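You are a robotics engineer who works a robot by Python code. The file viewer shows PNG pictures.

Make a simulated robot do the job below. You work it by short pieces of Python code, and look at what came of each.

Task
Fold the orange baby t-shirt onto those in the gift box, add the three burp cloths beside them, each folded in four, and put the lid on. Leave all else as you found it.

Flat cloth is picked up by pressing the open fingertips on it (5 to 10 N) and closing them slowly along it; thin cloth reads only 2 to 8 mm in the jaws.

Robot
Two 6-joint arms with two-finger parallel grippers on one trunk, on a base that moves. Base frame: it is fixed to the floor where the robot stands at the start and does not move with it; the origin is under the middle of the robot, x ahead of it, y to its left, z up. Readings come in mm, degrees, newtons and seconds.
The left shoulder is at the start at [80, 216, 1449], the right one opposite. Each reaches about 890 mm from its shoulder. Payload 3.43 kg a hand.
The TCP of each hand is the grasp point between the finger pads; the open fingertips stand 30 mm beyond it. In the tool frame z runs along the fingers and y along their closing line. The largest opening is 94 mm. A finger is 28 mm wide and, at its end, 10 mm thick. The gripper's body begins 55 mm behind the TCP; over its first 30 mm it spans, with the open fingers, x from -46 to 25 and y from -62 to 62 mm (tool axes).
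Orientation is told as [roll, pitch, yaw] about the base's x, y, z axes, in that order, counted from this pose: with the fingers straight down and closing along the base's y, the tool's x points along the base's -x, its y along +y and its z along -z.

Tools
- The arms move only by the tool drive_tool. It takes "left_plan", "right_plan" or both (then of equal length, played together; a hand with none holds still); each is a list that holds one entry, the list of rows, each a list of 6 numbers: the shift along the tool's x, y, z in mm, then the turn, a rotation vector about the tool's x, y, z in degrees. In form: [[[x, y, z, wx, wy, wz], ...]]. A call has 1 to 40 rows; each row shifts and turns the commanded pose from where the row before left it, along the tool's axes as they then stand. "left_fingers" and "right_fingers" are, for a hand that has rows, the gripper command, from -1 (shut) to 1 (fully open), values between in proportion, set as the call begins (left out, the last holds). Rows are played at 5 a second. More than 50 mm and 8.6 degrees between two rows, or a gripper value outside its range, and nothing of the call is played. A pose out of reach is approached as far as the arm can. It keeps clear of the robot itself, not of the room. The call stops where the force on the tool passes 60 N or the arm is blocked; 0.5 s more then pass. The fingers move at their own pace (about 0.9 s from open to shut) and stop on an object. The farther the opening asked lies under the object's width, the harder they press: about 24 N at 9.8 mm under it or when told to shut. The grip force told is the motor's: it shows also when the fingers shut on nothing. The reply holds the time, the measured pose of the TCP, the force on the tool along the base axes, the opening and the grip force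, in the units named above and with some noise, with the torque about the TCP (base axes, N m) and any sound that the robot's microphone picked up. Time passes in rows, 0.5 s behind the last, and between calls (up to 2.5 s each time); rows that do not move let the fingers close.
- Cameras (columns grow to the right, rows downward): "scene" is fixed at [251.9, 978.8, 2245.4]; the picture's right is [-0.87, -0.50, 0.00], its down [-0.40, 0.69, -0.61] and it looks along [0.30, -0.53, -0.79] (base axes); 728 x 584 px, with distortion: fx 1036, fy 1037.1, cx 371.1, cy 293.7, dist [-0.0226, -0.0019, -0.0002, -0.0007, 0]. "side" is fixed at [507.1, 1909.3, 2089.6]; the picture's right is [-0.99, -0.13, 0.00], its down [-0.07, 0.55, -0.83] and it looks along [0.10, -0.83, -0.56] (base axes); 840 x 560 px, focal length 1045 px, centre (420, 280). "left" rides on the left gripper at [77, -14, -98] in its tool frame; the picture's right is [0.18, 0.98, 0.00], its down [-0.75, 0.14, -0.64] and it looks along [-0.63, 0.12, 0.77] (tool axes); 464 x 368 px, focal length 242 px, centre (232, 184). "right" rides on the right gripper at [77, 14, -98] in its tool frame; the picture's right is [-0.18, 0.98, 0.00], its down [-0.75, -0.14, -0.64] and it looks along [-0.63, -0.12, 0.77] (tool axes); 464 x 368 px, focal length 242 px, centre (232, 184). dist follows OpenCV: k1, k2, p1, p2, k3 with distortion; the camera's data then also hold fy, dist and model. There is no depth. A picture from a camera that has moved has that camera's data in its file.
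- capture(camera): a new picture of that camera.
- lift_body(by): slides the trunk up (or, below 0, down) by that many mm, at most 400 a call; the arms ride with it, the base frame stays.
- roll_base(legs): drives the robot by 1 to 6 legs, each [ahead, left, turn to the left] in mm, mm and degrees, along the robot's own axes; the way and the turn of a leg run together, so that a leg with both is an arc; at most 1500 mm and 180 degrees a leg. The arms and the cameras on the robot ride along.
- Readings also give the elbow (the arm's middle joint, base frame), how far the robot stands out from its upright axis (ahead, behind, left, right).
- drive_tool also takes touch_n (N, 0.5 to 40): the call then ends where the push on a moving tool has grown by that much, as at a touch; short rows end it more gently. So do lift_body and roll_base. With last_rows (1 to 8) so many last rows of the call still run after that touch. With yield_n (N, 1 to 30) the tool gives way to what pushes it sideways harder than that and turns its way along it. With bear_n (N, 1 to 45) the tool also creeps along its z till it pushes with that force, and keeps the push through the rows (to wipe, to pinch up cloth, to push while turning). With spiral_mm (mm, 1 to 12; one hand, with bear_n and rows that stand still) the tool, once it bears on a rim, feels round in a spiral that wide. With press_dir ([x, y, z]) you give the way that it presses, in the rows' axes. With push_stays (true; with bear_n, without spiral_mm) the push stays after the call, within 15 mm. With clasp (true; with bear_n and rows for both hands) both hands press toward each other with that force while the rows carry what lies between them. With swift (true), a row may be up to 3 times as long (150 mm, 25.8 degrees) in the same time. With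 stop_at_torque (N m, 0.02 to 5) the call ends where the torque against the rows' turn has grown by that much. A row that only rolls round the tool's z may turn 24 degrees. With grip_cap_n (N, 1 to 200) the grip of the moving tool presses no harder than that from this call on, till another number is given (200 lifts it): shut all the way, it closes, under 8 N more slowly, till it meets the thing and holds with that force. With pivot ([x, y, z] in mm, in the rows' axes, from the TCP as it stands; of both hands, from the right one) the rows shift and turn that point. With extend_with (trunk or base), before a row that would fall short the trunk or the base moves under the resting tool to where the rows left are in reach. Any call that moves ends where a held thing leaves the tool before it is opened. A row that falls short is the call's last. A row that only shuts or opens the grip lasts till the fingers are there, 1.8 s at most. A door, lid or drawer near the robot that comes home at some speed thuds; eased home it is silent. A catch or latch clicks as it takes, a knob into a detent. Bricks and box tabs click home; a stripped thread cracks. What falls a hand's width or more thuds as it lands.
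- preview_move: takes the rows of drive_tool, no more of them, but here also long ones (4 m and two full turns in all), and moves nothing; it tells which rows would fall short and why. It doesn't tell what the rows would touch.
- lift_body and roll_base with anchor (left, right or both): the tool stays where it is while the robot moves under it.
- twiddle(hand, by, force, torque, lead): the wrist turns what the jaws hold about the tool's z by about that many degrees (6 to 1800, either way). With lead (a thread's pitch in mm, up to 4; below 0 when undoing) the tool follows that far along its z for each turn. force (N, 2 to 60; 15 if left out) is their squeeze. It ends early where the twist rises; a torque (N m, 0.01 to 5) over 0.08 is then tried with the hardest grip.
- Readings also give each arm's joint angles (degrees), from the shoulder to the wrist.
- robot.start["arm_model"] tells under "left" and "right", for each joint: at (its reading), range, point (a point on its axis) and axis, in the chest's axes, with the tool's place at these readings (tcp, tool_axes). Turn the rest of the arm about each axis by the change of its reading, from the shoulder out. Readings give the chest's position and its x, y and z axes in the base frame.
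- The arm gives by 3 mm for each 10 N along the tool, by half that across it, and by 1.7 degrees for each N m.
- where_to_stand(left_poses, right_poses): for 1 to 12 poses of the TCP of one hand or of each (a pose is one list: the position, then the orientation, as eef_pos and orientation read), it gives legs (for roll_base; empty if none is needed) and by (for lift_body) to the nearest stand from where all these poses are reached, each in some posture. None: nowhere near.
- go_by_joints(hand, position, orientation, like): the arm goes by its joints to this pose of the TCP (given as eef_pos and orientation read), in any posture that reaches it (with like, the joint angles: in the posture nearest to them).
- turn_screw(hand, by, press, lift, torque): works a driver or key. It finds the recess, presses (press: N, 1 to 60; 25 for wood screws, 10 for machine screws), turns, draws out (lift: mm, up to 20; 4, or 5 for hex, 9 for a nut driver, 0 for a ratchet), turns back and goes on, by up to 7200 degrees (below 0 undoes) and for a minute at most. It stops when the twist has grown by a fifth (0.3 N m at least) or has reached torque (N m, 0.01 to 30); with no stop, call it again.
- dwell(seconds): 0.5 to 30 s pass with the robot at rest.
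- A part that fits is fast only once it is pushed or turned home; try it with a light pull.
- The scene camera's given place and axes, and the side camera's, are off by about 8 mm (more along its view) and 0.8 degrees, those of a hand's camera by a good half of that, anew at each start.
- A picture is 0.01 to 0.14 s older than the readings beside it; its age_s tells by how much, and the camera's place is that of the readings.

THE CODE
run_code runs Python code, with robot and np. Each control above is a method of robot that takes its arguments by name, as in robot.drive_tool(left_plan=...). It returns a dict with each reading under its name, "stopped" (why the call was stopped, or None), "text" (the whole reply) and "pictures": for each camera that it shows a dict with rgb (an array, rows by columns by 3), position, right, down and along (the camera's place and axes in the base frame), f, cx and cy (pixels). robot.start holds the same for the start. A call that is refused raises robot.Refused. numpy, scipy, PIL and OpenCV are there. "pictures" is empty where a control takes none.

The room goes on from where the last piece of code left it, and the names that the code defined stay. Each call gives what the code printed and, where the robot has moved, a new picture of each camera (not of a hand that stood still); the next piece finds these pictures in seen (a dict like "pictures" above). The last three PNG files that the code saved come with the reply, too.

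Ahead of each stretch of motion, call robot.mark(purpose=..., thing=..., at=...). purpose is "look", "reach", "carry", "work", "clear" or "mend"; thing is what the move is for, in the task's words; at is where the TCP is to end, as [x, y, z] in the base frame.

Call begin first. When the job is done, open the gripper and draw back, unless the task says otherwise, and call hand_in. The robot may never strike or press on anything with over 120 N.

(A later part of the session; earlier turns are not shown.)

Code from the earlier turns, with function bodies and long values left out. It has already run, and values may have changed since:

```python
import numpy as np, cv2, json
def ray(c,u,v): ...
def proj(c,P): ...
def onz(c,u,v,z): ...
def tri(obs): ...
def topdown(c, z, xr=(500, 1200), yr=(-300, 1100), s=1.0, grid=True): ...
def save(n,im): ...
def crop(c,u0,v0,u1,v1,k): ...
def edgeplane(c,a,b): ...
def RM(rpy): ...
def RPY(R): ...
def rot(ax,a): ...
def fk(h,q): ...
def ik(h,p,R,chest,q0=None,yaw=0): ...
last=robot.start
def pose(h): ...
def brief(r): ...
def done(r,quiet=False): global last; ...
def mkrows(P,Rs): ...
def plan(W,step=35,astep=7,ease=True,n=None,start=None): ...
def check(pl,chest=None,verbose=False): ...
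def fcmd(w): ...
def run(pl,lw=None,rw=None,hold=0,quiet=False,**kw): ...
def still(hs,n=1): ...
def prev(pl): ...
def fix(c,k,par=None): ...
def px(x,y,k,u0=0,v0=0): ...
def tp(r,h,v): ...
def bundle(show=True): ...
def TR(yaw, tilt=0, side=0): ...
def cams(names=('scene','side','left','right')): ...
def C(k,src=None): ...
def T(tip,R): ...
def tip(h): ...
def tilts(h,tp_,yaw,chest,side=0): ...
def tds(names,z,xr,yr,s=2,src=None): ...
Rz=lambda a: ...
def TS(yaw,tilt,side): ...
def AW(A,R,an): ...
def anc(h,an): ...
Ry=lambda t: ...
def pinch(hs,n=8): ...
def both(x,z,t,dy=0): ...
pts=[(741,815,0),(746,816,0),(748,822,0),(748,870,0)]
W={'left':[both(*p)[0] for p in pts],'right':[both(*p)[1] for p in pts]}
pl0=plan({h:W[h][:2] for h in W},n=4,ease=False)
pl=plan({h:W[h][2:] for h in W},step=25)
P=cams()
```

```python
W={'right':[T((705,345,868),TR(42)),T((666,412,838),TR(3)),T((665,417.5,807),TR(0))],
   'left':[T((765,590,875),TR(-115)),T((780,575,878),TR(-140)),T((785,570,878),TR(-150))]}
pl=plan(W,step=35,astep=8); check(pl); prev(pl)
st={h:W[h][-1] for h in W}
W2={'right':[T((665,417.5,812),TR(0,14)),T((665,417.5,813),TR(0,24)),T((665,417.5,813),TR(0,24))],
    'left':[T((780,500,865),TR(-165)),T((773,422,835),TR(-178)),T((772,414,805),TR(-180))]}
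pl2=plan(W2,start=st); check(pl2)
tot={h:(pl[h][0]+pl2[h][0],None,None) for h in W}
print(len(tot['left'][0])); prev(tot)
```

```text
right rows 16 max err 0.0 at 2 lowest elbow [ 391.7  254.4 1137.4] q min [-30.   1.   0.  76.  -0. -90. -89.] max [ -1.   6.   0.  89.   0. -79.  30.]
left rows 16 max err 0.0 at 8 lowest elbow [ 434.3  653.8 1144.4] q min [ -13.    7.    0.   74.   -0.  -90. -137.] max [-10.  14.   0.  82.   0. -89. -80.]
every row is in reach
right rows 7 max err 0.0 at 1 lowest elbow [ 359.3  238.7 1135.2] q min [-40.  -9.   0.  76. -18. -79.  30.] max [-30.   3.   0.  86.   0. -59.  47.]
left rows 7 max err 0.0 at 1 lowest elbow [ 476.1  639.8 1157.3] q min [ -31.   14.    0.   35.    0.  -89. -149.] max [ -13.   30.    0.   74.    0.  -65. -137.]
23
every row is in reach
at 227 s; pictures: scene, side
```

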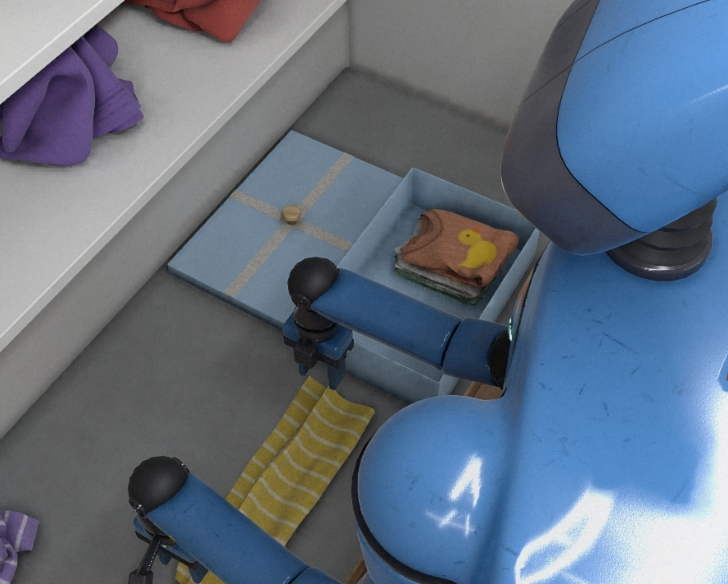

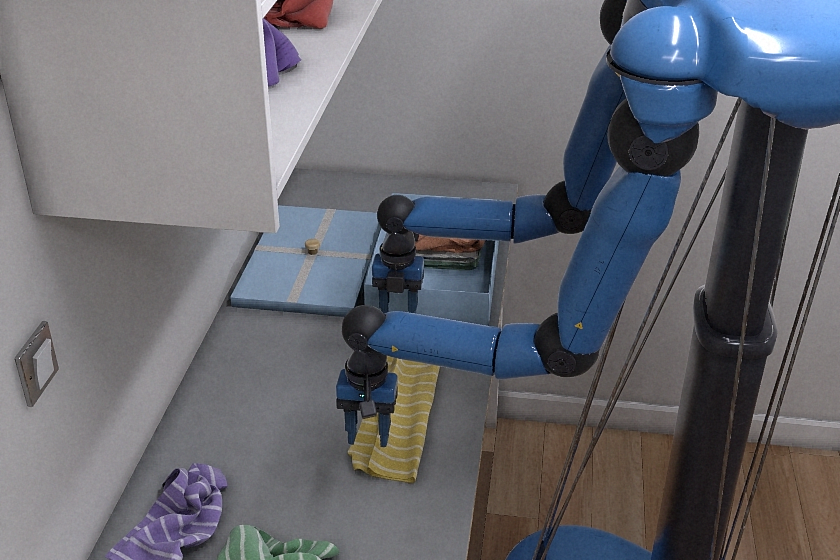

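```python
def segd(a,b,c,d):
    t=np.linspace(0,1,25)[:,None]; A=a+(b-a)*t; B=c+(d-c)*t
    return np.linalg.norm(A[:,None]-B[None],axis=2).min()
def gap(pl,chest=None):
    chest=np.array(last['chest position'] if chest is None else chest,float); ax=np.array(last['chest axes'])[0]; yaw=np.degrees(np.arctan2(ax[1],ax[0]))
    S_={}
    n=max(len(v[1]) for v in pl.values())
    for h in ['left','right']:
        q=last[h+'_joint angles']; L=[]
        if h in pl: P_,Q_=pl[h][1],pl[h][2]
        else: p,R=pose(h); P_,Q_=[p]*n,[R]*n
        for p,R in zip(P_,Q_):
            q,e,el=ik(h,p,R,chest,q,yaw); w=p-205*R[:,2]; L.append((np.array(el,float),w,p-70*R[:,2]))
        S_[h]=L
    out=[]
    for a,b in zip(S_['left'],S_['right']):
        out.append([int(segd(a[0],a[1],b[0],b[1])),int(min(segd(a[0],a[1],b[1],b[2]),segd(a[1],a[2],b[0],b[1]))),int(segd(a[1],a[2],b[1],b[2]))])
    out=np.array(out); print('gap fore-fore',out[:,0].min(),'fore-hand',out[:,1].min(),'hand-hand',out[:,2].min()); return out
print(gap(pl).T); print(gap(pl2).T)
```

```text
gap fore-fore 189 fore-hand 189 hand-hand 194
[[359 351 338 322 306 291 277 264 251 237 224 212 201 193 189 190 193]
 [359 351 338 322 306 291 277 264 251 237 224 212 201 193 189 190 193]
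 [359 351 338 322 306 291 277 264 251 239 227 217 208 202 197 195 194]]
gap fore-fore 143 fore-hand 143 hand-hand 147
[[193 185 174 162 154 150 145 143]
 [193 185 174 162 154 150 145 143]
 [194 188 179 169 159 153 149 147]]
at 227 s; pictures: none, as the robot has not moved
```

```python
robot.mark(purpose='reach',thing='yellow burp cloth',at=[665,417,832])
r=run(pl,quiet=True)
r=pinch(['right'])
P=cams()
save('a',tds(['scene','side'],804,(580,850),(170,670),1.8,P))
save('b',np.hstack([crop(P['left'],0,0,464,300,2),crop(P['right'],0,0,464,300,2)]))
```

```text
t 234.4 stopped None chest [ 274.4  451.5 1499.3]
  left [785.  570.5 908.3] [   0.    -0.3 -149.7] F [1.5 0.6 0.2] w 44.0 g 0.0 q [ -13.   14.    0.   74.    0.  -89. -137.]
  right [666.2 418.4 832.4] [-0.2 -0.4 -0.3] F [-2.5 -1.5  8.1] w 7.6 g 15.8 q [-30.   3.   0.  75.  -0. -78.  31.]
   right joints allow a turn about the tool's z of: [140.0, -200.0]
touch z {'right': 802.2}
at 234 s; pictures: scene, right, left, side, a.png, b.png
```

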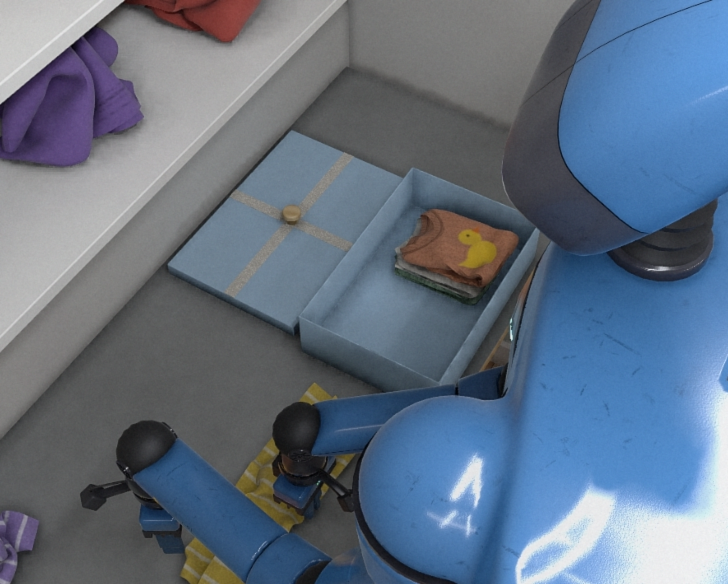

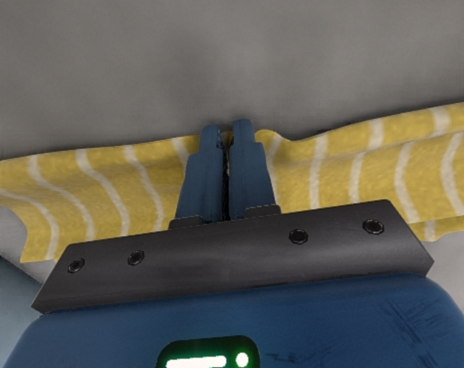

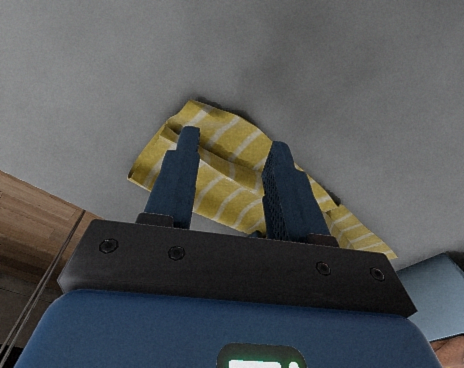

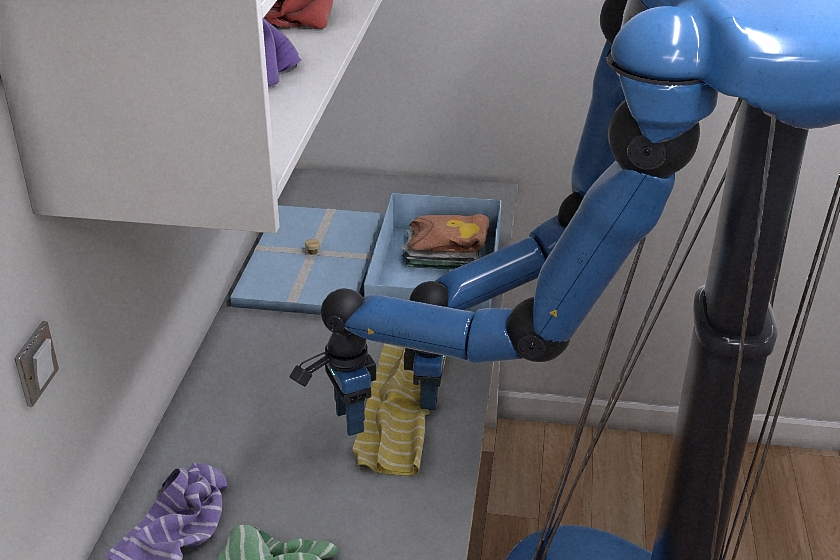

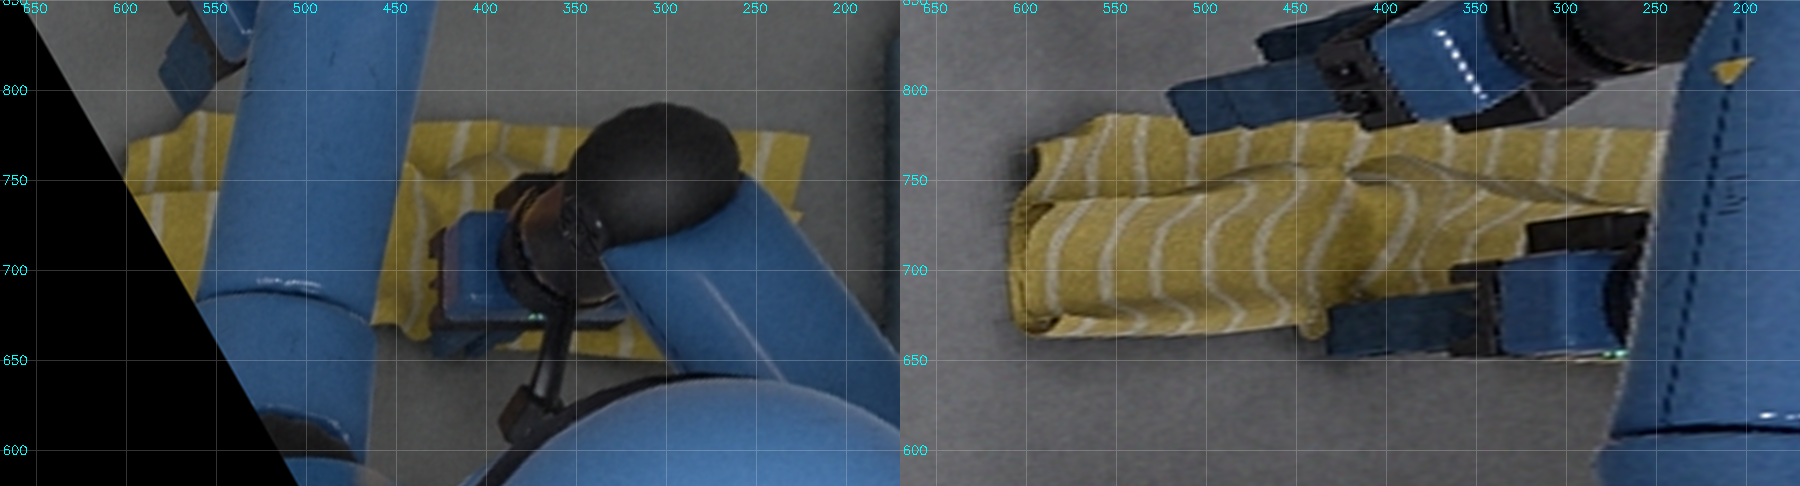

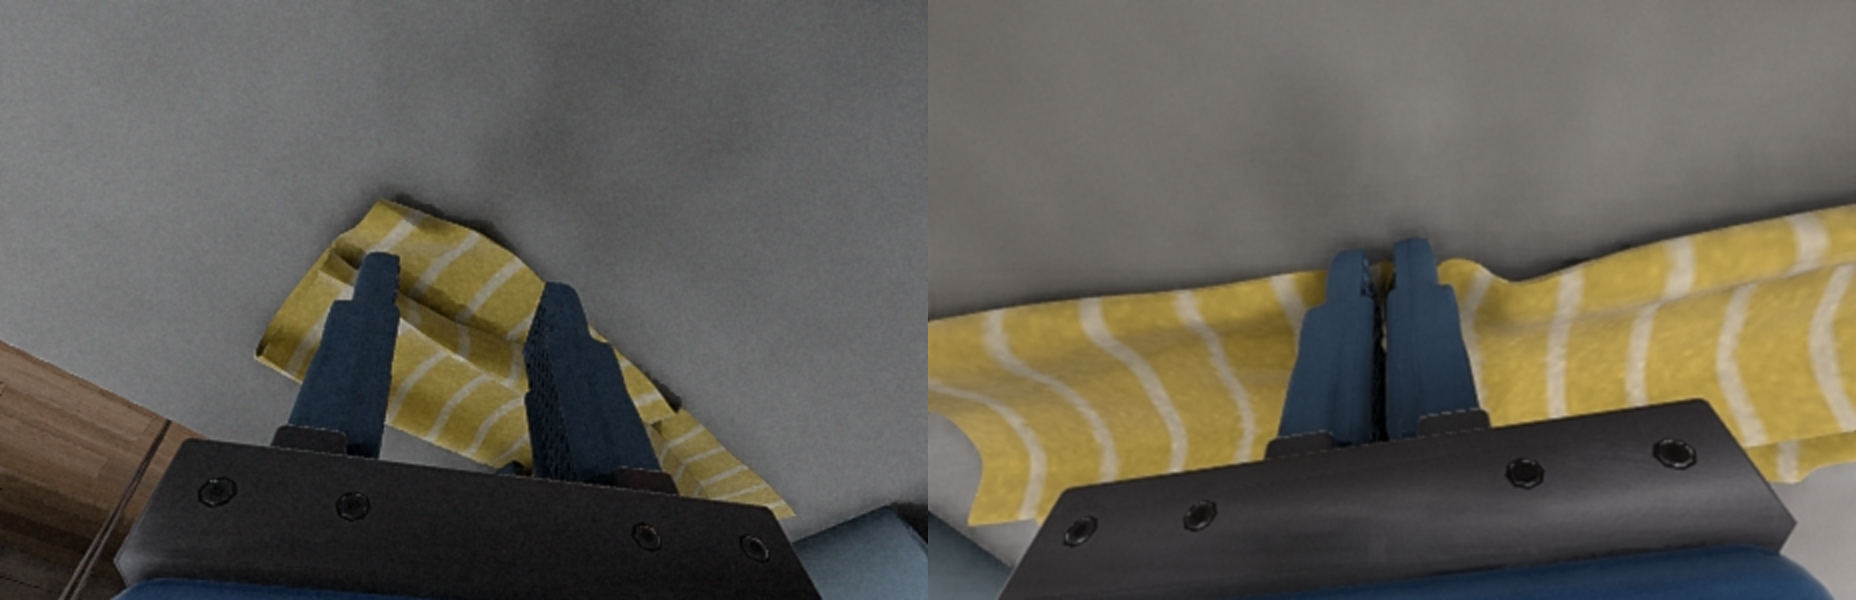

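```python
W2={'right':[T((666,418,812),TR(0,12)),T((666,418,812),TR(0,21))],
    'left':[T((779,490,865),TR(-166)),T((773,411,828),TR(-180))]}
pl=plan(W2); check(pl); gap(pl)
robot.mark(purpose='reach',thing='yellow burp cloth',at=[772,410,832])
r=run(pl,lw=48)
P=cams()
save('a',tds(['scene','side','left'],803,(620,830),(280,560),2.2,P))
save('b',np.hstack([crop(P['left'],0,0,464,300,2),crop(P['right'],0,0,464,300,2)]))
```

```text
right rows 7 max err 0.0 at 0 lowest elbow [ 352.9  234.5 1135.2] q min [-39.  -8.   0.  75. -15. -78.  31.] max [-30.   3.   0.  85.  -0. -62.  44.]
left rows 7 max err 0.0 at 0 lowest elbow [ 476.8  639.9 1157.9] q min [ -32.   14.    0.   45.    0.  -89. -149.] max [ -13.   28.    0.   74.    0.  -72. -137.]
gap fore-fore 135 fore-hand 135 hand-hand 144
t 236.3 stopped None chest [ 274.   451.7 1499.4]
  left [772.  411.3 858.4] [ -0.1   0.2 179.8] F [1.5 1.1 0. ] w 48.0 g 0.0 q [ -32.   27.    0.   45.   -0.  -72. -149.]
  right [654.1 417.8 838.5] [  0.3 -20.9   0. ] F [-1.8 -1.7  4.1] w 2.1 g 24.4 q [-38.  -8.   0.  85. -14. -61.  44.]
   left joints allow a turn about the tool's z of: [20.0, -320.0] | right joints allow a turn about the tool's z of: [120.0, -210.0]
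at 236 s; pictures: scene, right, left, side, a.png, b.png
```

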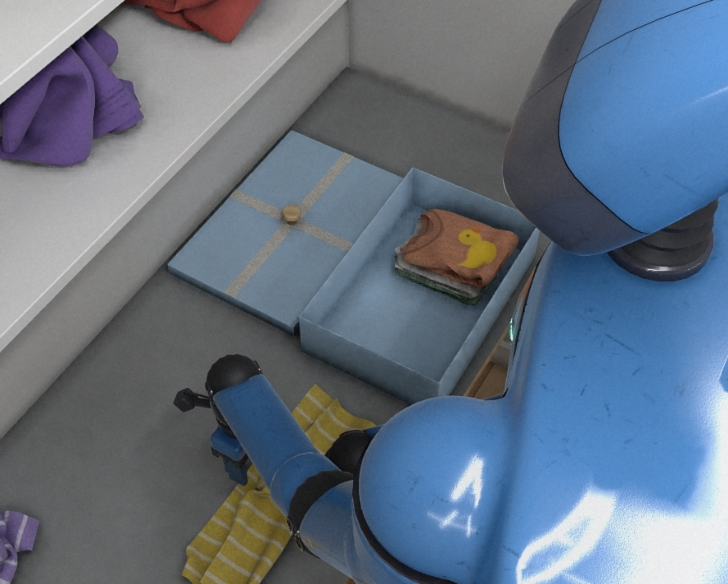

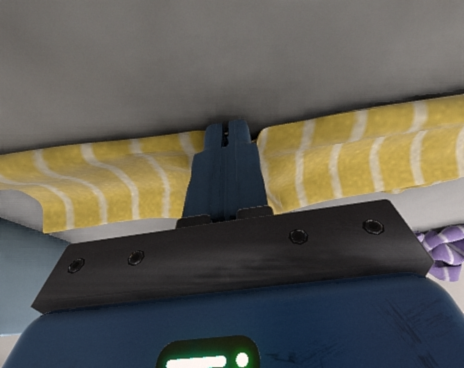

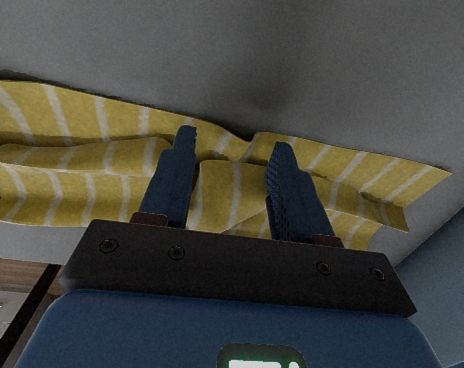

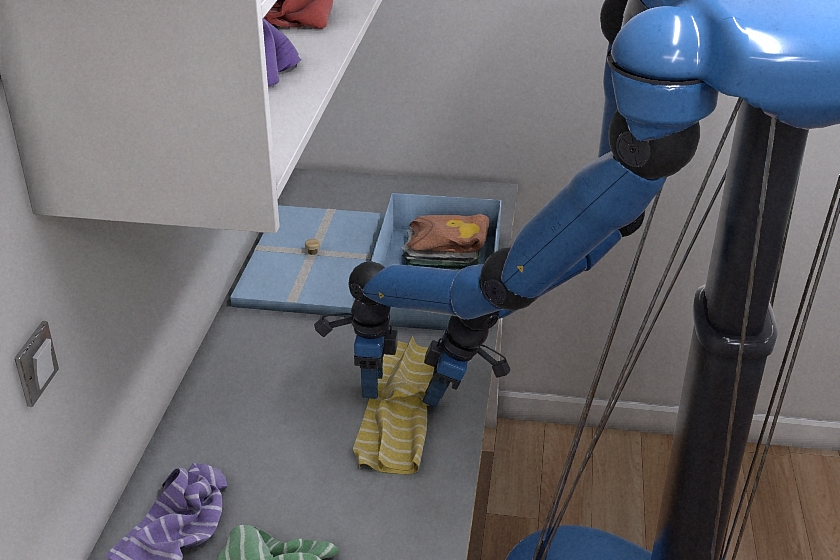

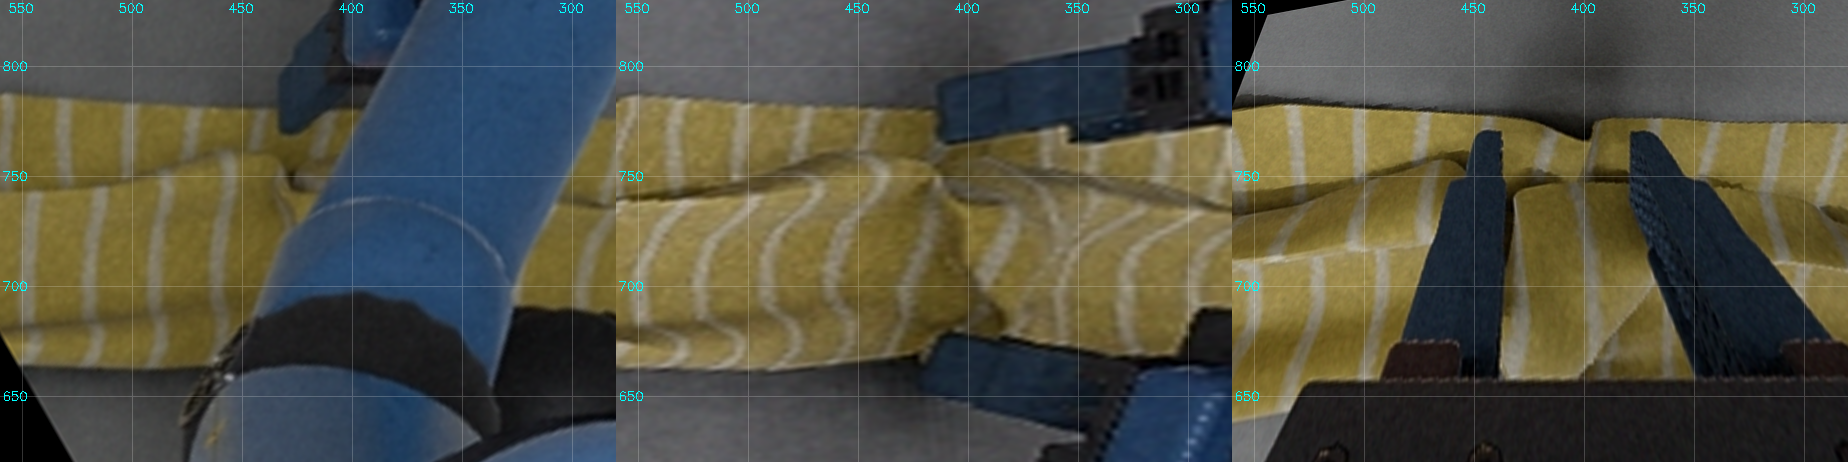

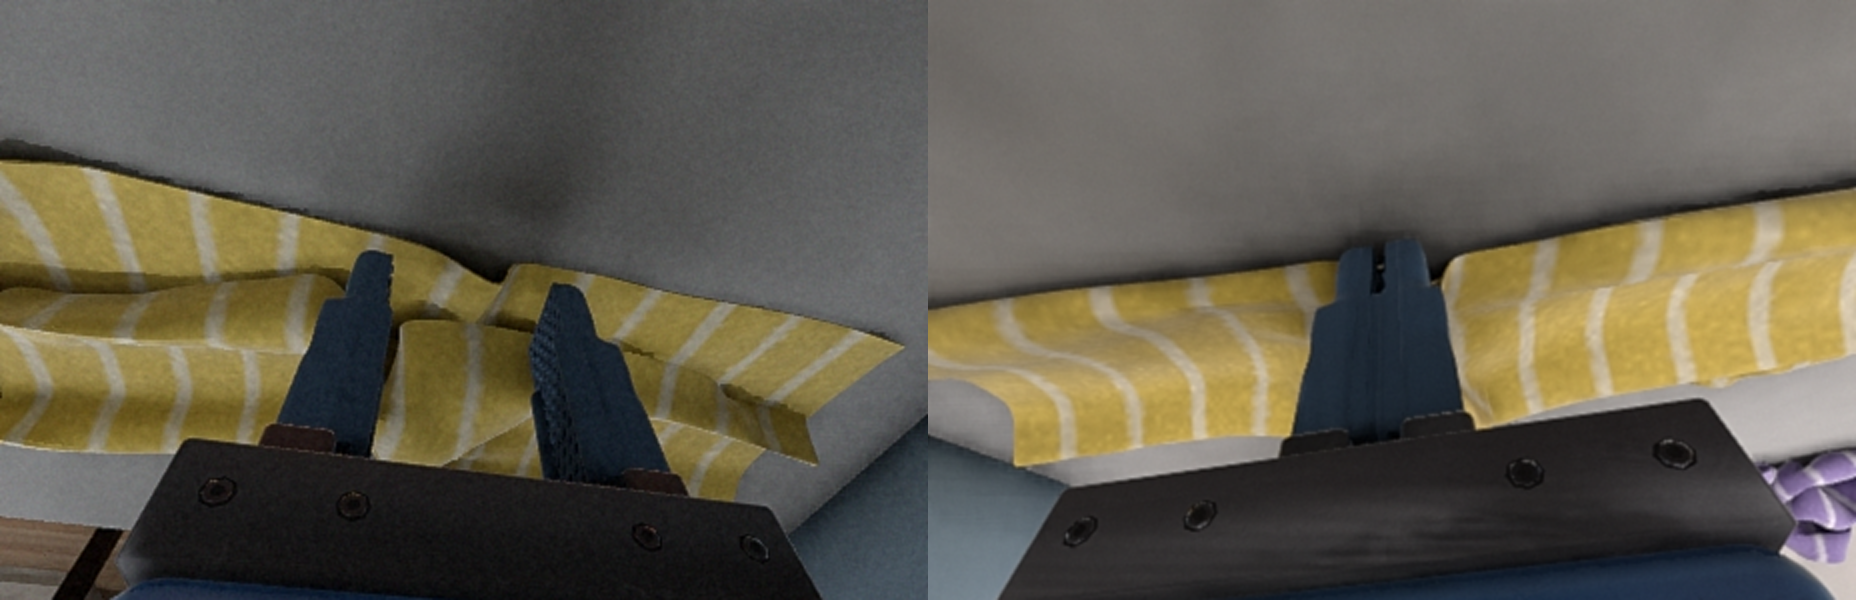

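```python
pl=plan({'left':[T((772,409,805),TR(-180,-1.5))]},step=12); check(pl)
r=run(pl,quiet=True)
r=pinch(['left'])
P=cams()
save('b',np.hstack([crop(P['left'],0,0,464,300,2),crop(P['right'],0,0,464,300,2)]))
```

```text
left rows 4 max err 0.0 at 2 lowest elbow [ 522.6  563.5 1194.5] q min [ -32.   27.    0.   29.   -0.  -72. -149.] max [ -32.   34.    0.   45.    1.  -64. -149.]
t 240.6 stopped None chest [ 273.2  452.1 1499.4]
  left [774.  408.4 830.9] [ -0.1  -1.5 179.7] F [0.4 1.8 9.9] w 9.3 g 24.1 q [ -32.   37.    0.   22.    1.  -60. -149.]
  right [653.6 417.8 838.3] [  0.2 -20.9   0. ] F [-1.7 -1.9  4.4] w 2.1 g 23.8 q [-38.  -8.   0.  85. -14. -61.  44.]
   left joints allow a turn about the tool's z of: [20.0, -320.0]
touch z {'left': 801.0}
at 241 s; pictures: scene, left, side, b.png
```

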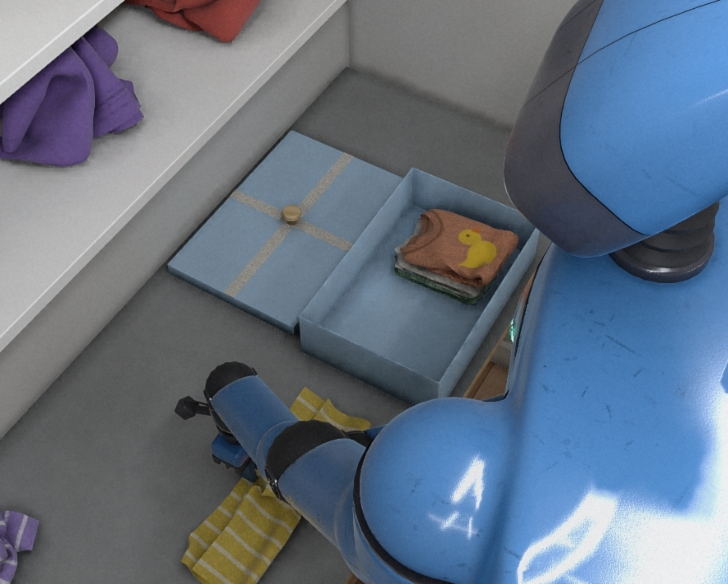

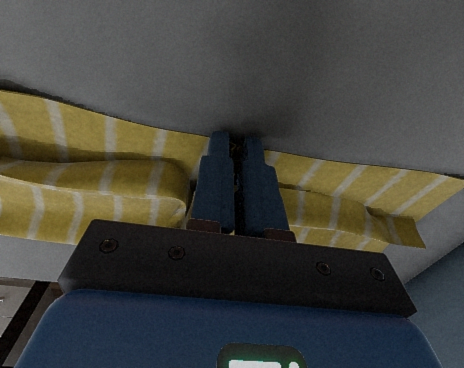

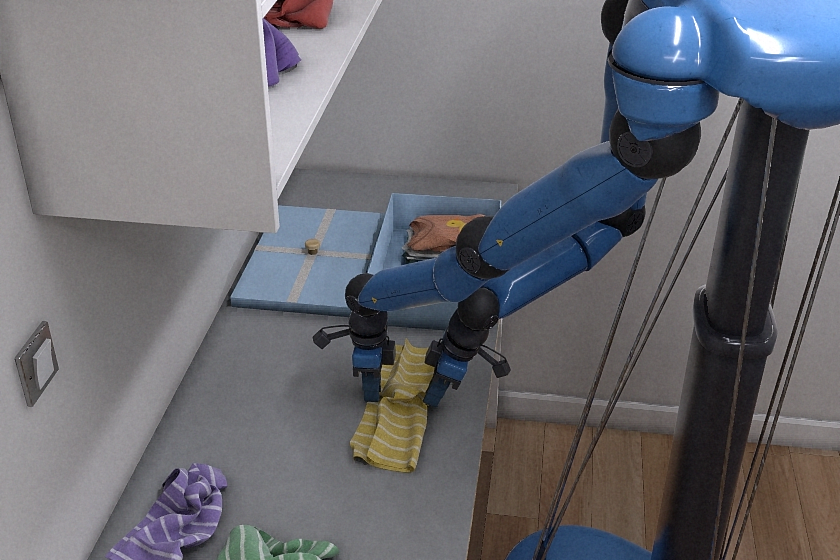

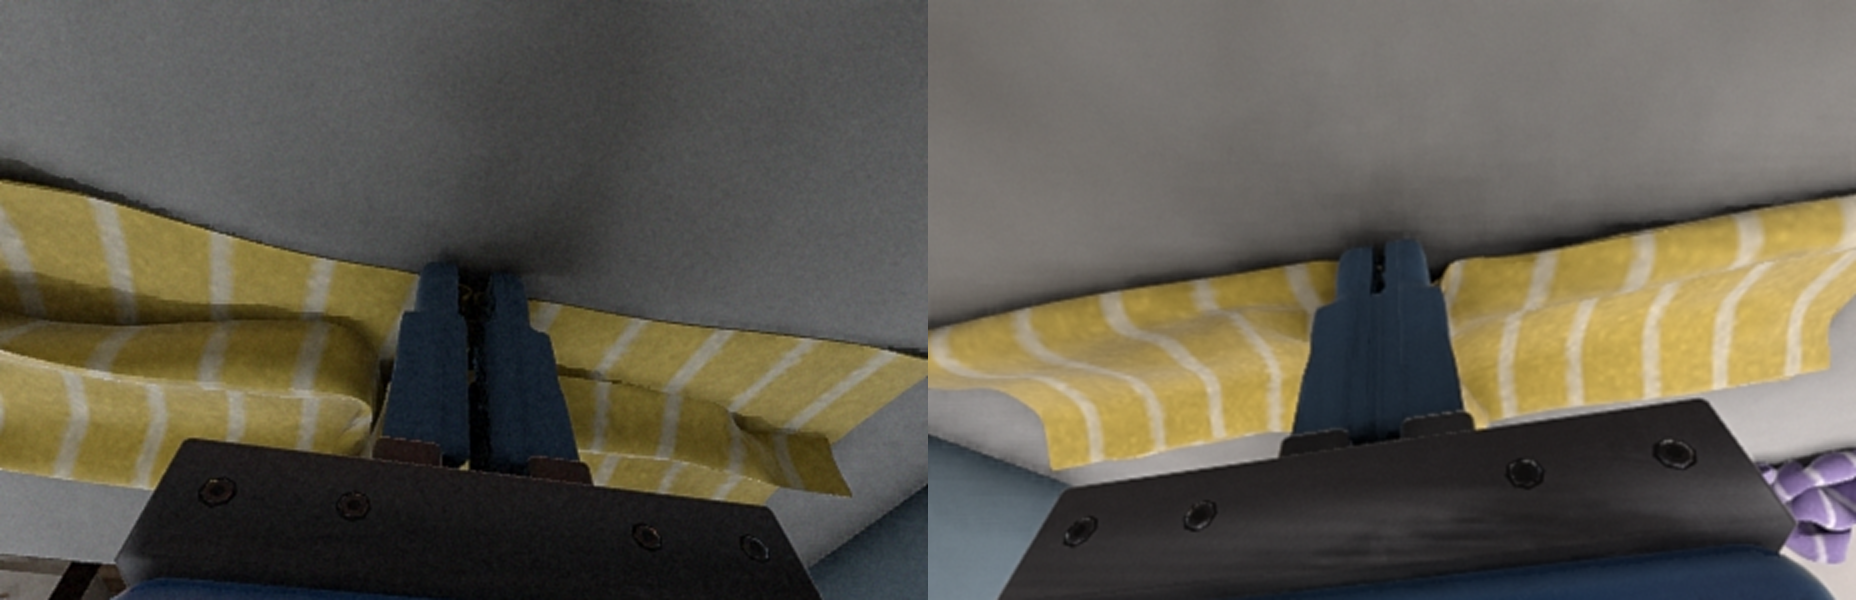

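```python
print(tip('left'),tip('right'))
W={'left':[T((773,410,815),TR(-180,-1)),T((770,413,885),TR(-180,0))],'right':[T((665,417,817),TR(0,21)),T((662,416,885),TR(0,21))]}
pl=plan(W,step=22); check(pl); gap(pl)
robot.mark(purpose='work',thing='yellow burp cloth',at=[715,415,915])
r=run(pl)
P=cams()
save('b',np.hstack([crop(P['left'],0,0,464,300,2),crop(P['right'],0,0,464,300,2)]))
```

```text
[773.2 408.5 800.9] [664.3 417.9 810.3]
left rows 6 max err 0.0 at 0 lowest elbow [ 501.9  576.7 1180.3] q min [ -32.   23.    0.   21.    0.  -86. -149.] max [ -31.   37.    0.   63.    1.  -60. -149.]
right rows 6 max err 0.0 at 6 lowest elbow [ 344.3  229.2 1135.5] q min [-38. -11.   0.  85. -15. -75.  40.] max [-38.  -8.   0. 102. -13. -61.  44.]
gap fore-fore 108 fore-hand 108 hand-hand 143
t 242.1 stopped None chest [ 274.6  451.5 1499.3]
  left [768.9 414.1 912.8] [   0.2   -0.3 -179.8] F [0.  0.1 0.3] w 2.8 g 10.0 q [ -32.   22.    0.   63.    0.  -86. -148.]
  right [651.7 415.5 911.5] [ -0.2 -21.    0.2] F [-1.3  0.6 -1.3] w 2.1 g 23.9 q [-39. -11.   0. 102. -14. -74.  40.]
   left joints allow a turn about the tool's z of: [20.0, -320.0] | right joints allow a turn about the tool's z of: [130.0, -210.0]
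at 242 s; pictures: scene, right, left, side, b.png
```

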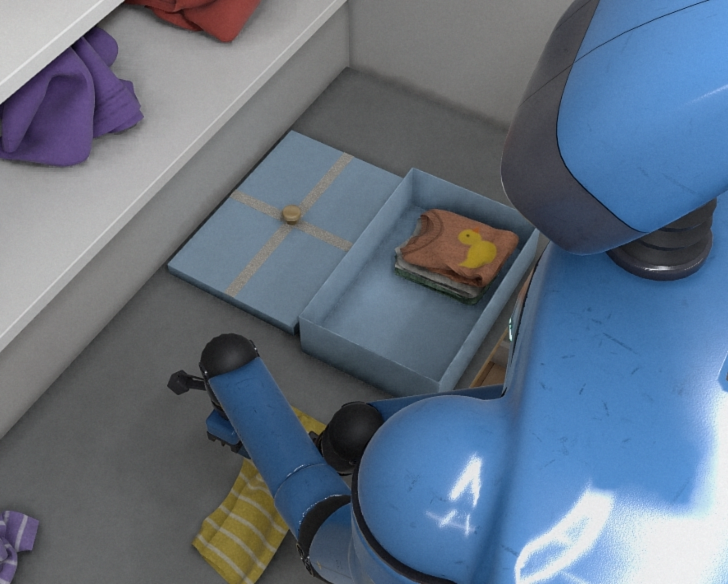

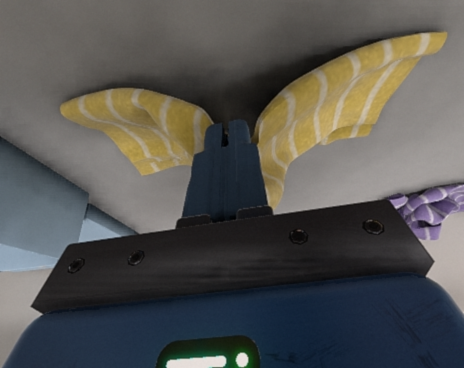

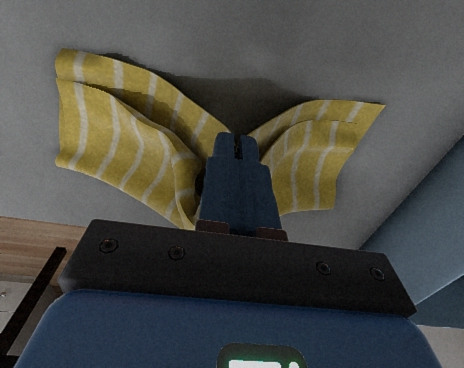

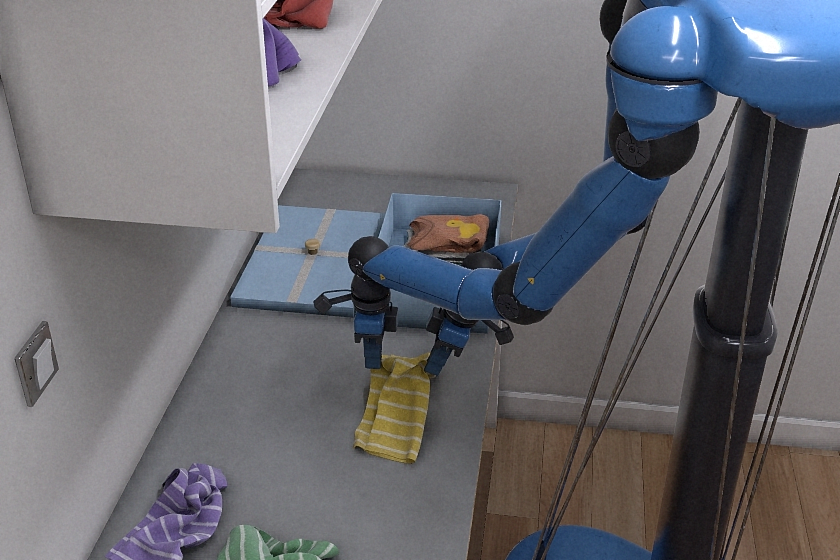

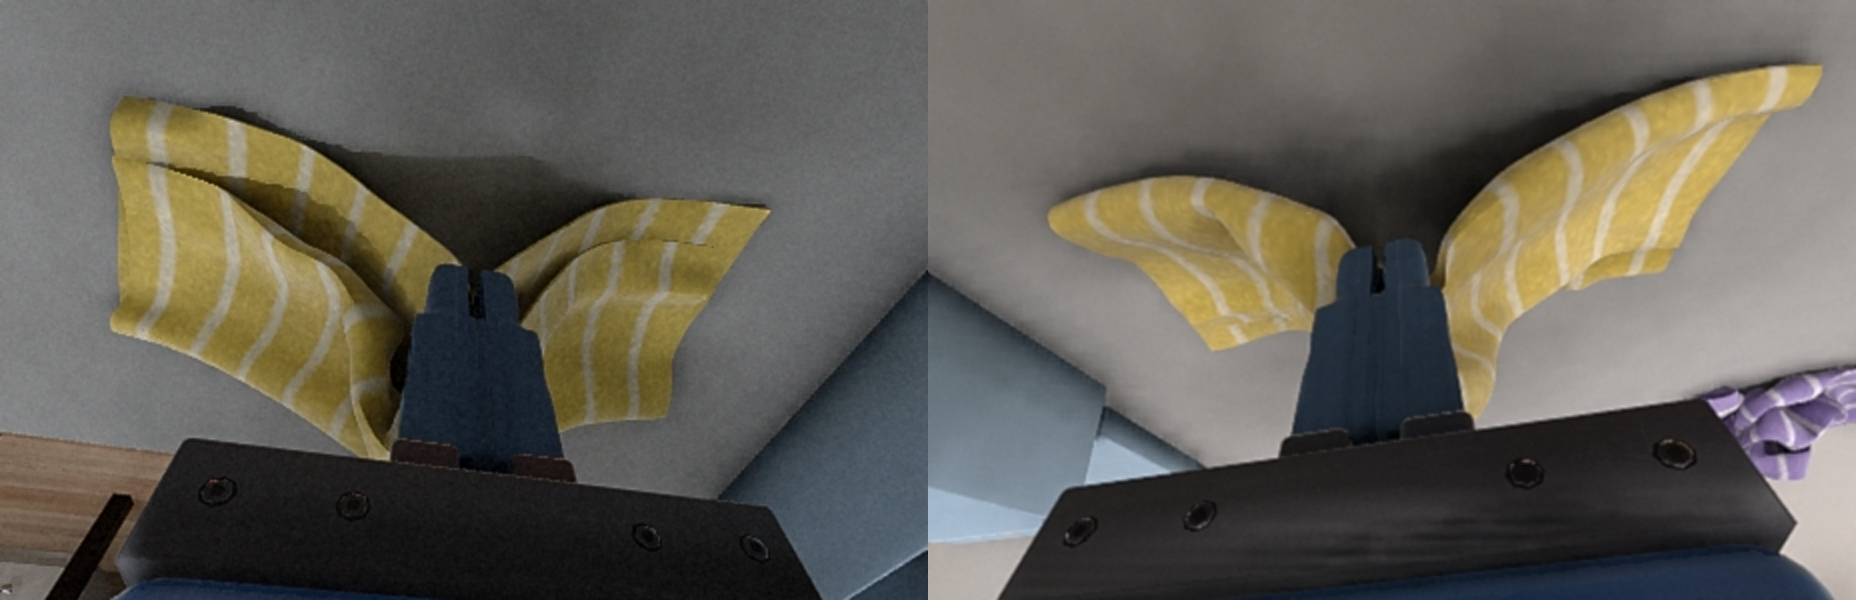

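```python
def pair(c,a,f,d=108,tl=0,tr=21):
    F=rot([0,1,0],-f); u=Rz(a)@np.array([1.,0,0]); c=np.array(c,float)
    return T(c+u*d/2,F@Rz(a)@TR(-180,-tl)),T(c-u*d/2,F@Rz(a)@TR(0,tr))
def pairs(L): 
    w=[pair(*p) for p in L]; return {'left':[a for a,b in w],'right':[b for a,b in w]}
W=pairs([((718,412,940),10,0,108,0,21),((725,405,995),28,3,108,0,19),((742,370,1055),62,11,108,0,15),((765,320,1100),90,20,108,0,12)])
pl=plan(W,step=30); check(pl); print(gap(pl).T); prev(pl)
```

```text
left rows 16 max err 0.0 at 14 lowest elbow [ 476.4  583.7 1166.9] q min [ -42.   18.    0.   63.  -14. -110. -149.] max [-30.  23.   0. 104.   0. -86. -55.]
right rows 16 max err 0.0 at 0 lowest elbow [ 360.8  236.6 1135.2] q min [ -39.  -14.    0.  101.  -14. -110.  -88.] max [  3.   4.   0. 127.  14. -74.  41.]
gap fore-fore 108 fore-hand 108 hand-hand 128
[[108 110 117 128 140 151 159 164 167 168 168 168 167 164 160 158 156]
 [108 110 117 126 136 145 150 155 158 160 161 162 161 159 157 155 154]
 [142 143 143 143 142 141 139 137 135 133 132 133 133 132 130 129 128]]
every row is in reach
at 242 s; pictures: scene, side
```

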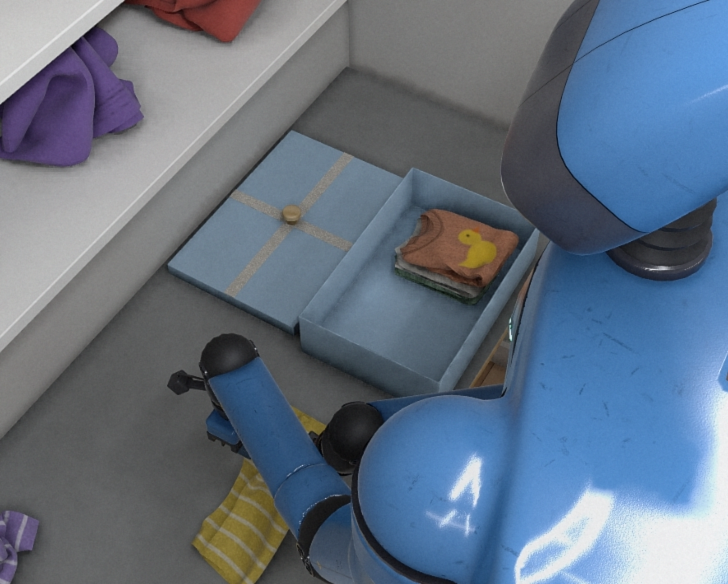

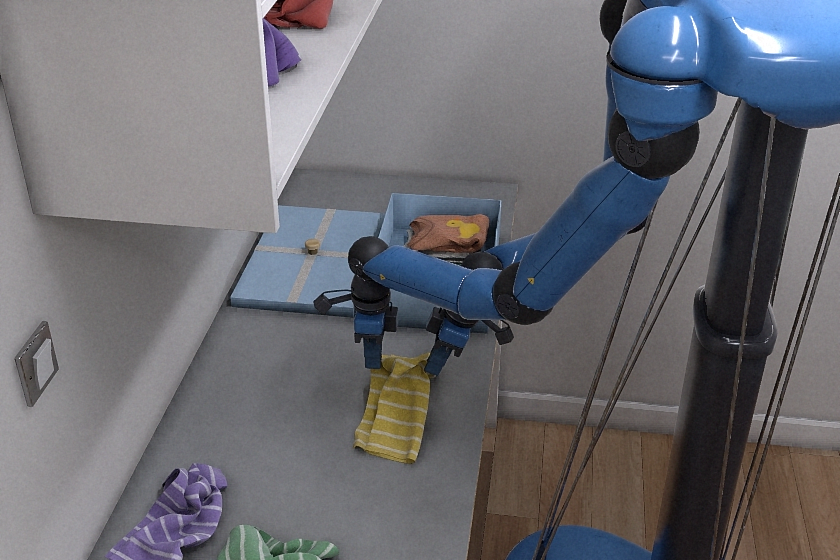

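```python
robot.mark(purpose='carry',thing='yellow burp cloth',at=[755,320,1128])
r=run(pl)
P=cams()
save('a',np.hstack([crop(P['scene'],180,200,420,480,3),crop(P['side'],280,180,520,460,3)]))
save('b',np.hstack([crop(P['left'],0,0,464,300,2),crop(P['right'],0,0,464,300,2)]))
```

```text
t 245.9 stopped None chest [ 274.9  451.4 1499.3]
  left [ 754.1  374.  1127.5] [ 20.1   0.  -89.9] F [-1.3 -1.  -2. ] w 2.8 g 9.4 q [ -42.   20.    0.  104.  -14. -109.  -54.]
  right [ 755.5  259.5 1127.3] [-20.4 -11.2  94.2] F [-0.3 -0.7 -2.1] w 2.1 g 24.2 q [   4.    4.    0.  126.   14. -110.  -88.]
   left joints allow a turn about the tool's z of: [110.0, -220.0] | right joints allow a turn about the tool's z of: [260.0, -80.0]
at 246 s; pictures: scene, right, left, side, a.png, b.png
```

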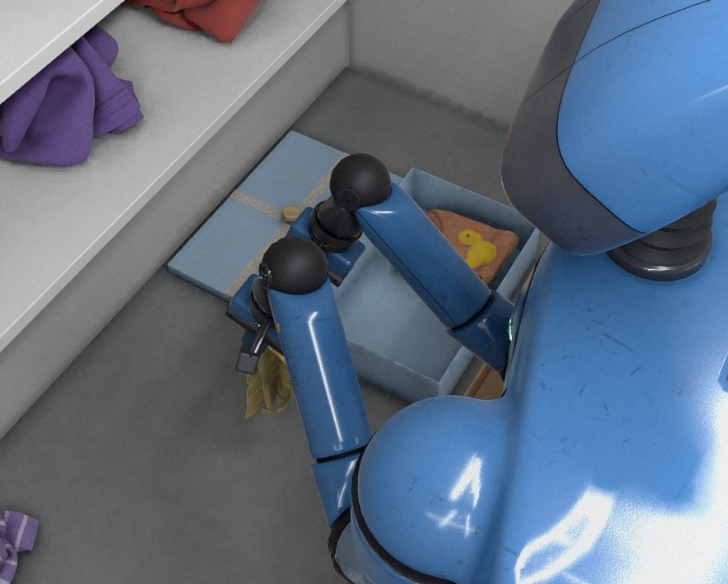

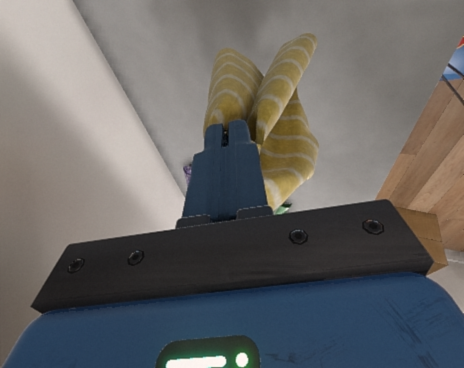

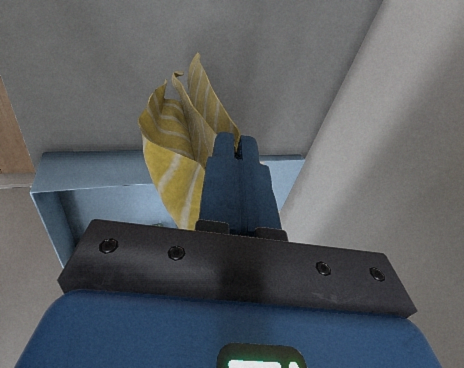

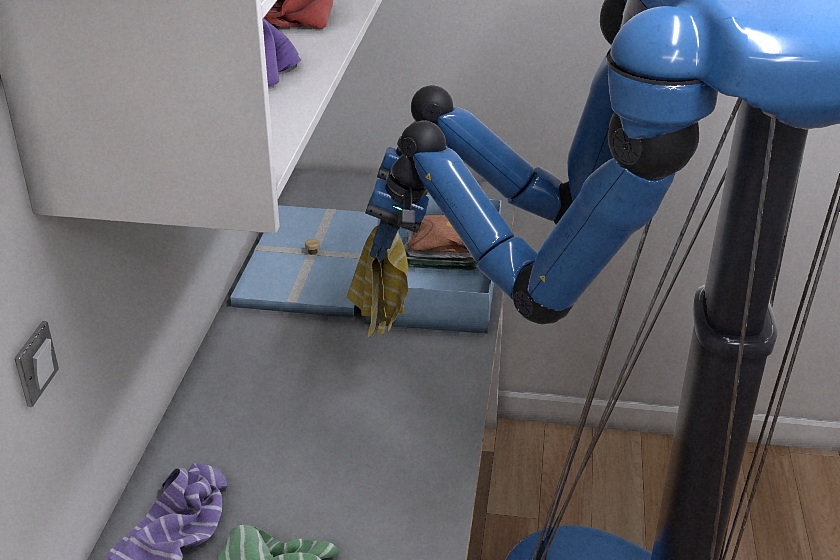

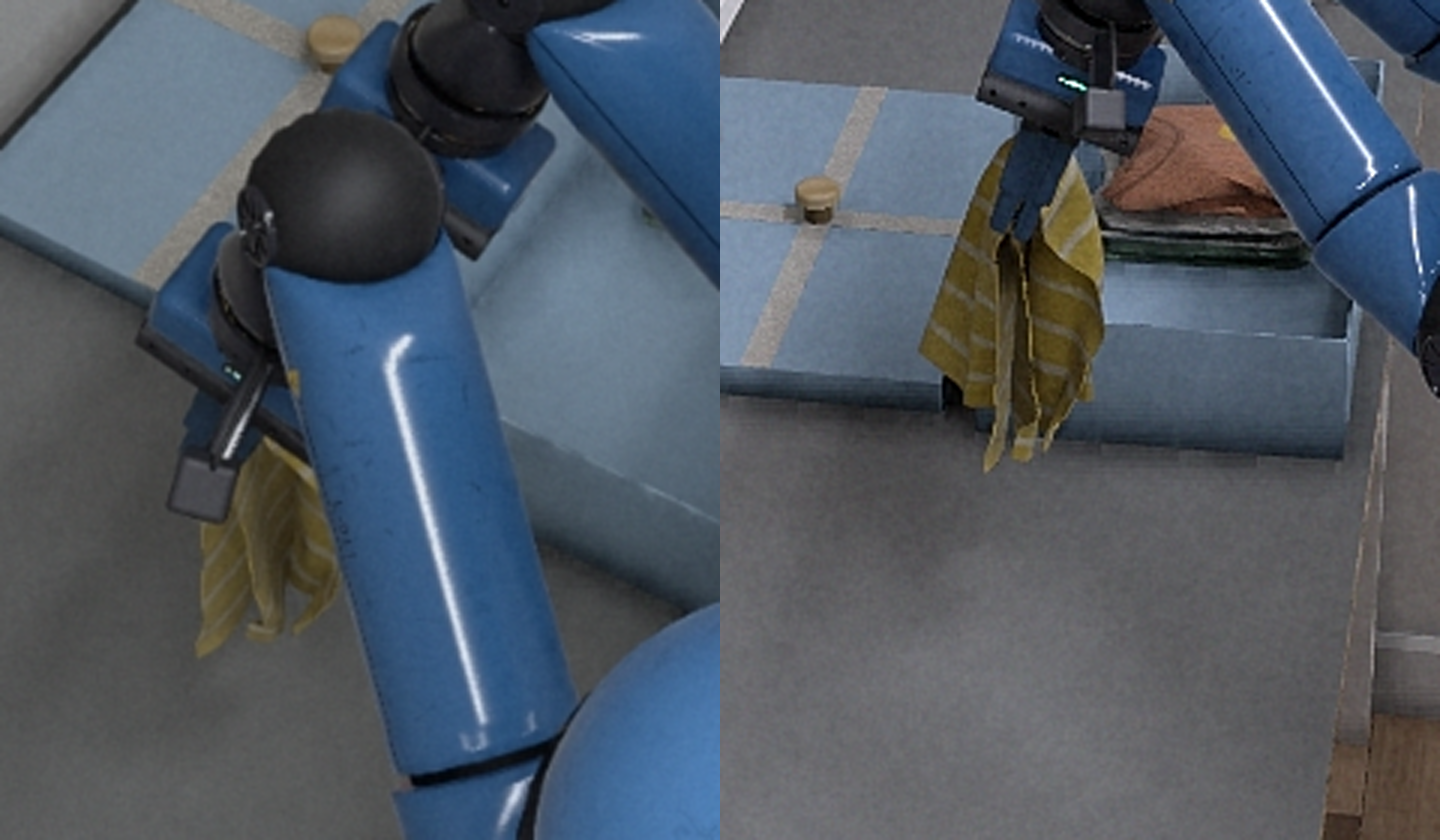

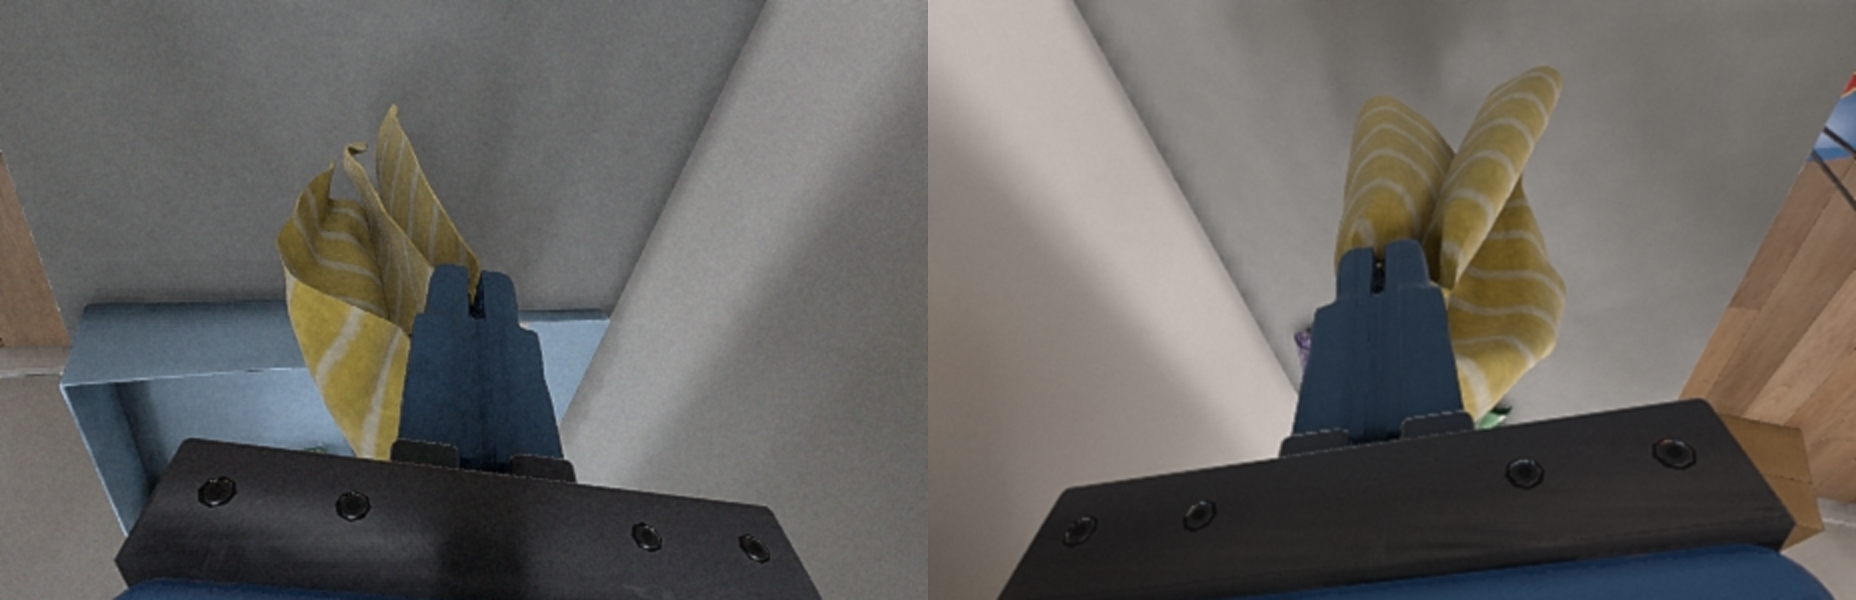

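```python
cs,cd,cl,cr=[C(k,P) for k in ['scene','side','left','right']]
sd=lambda x,y:(cd,*px(x-720,y,3,280,180)); sc=lambda x,y:(cs,*px(x,y,3,180,200)); lf=lambda x,y:(cl,*px(x,y,2)); rt=lambda x,y:(cr,*px(x-928,y,2))
print('A',tri([sd(988,470),lf(394,105),sc(199,656)]))
print('B',tri([sd(1022,460),lf(355,148),sc(258,636)]))
print('C',tri([sd(1045,450),lf(333,163),sc(296,633)]))
print('D',tri([sd(920,347),rt(1375,97)]))
print('E',tri([sd(1092,400),rt(1548,68)]), tri([sd(1103,330),rt(1548,68)]))
print(tip('left'),tip('right'))
save('a',np.hstack([crop(P['side'],335,210,425,345,8)]))
```

```text
A (array([780.8, 389.4, 929.5]), [0.3, 1.1, 1.2])
B (array([764.2, 361.6, 919.1]), [1.0, 2.6, 3.0])
C (array([750.6, 351.6, 920.1]), [0.8, 1.6, 1.6])
D (array([836. , 283.5, 939.8]), [6.6, 6.6])
E (array([735.3, 285. , 912.6]), [4.6, 4.6]) (array([731. , 267.2, 955.4]), [5.1, 5.1])
[ 764.4  374.  1099.3] [ 765.5  265.7 1099.7]
at 246 s; pictures: a.png
```

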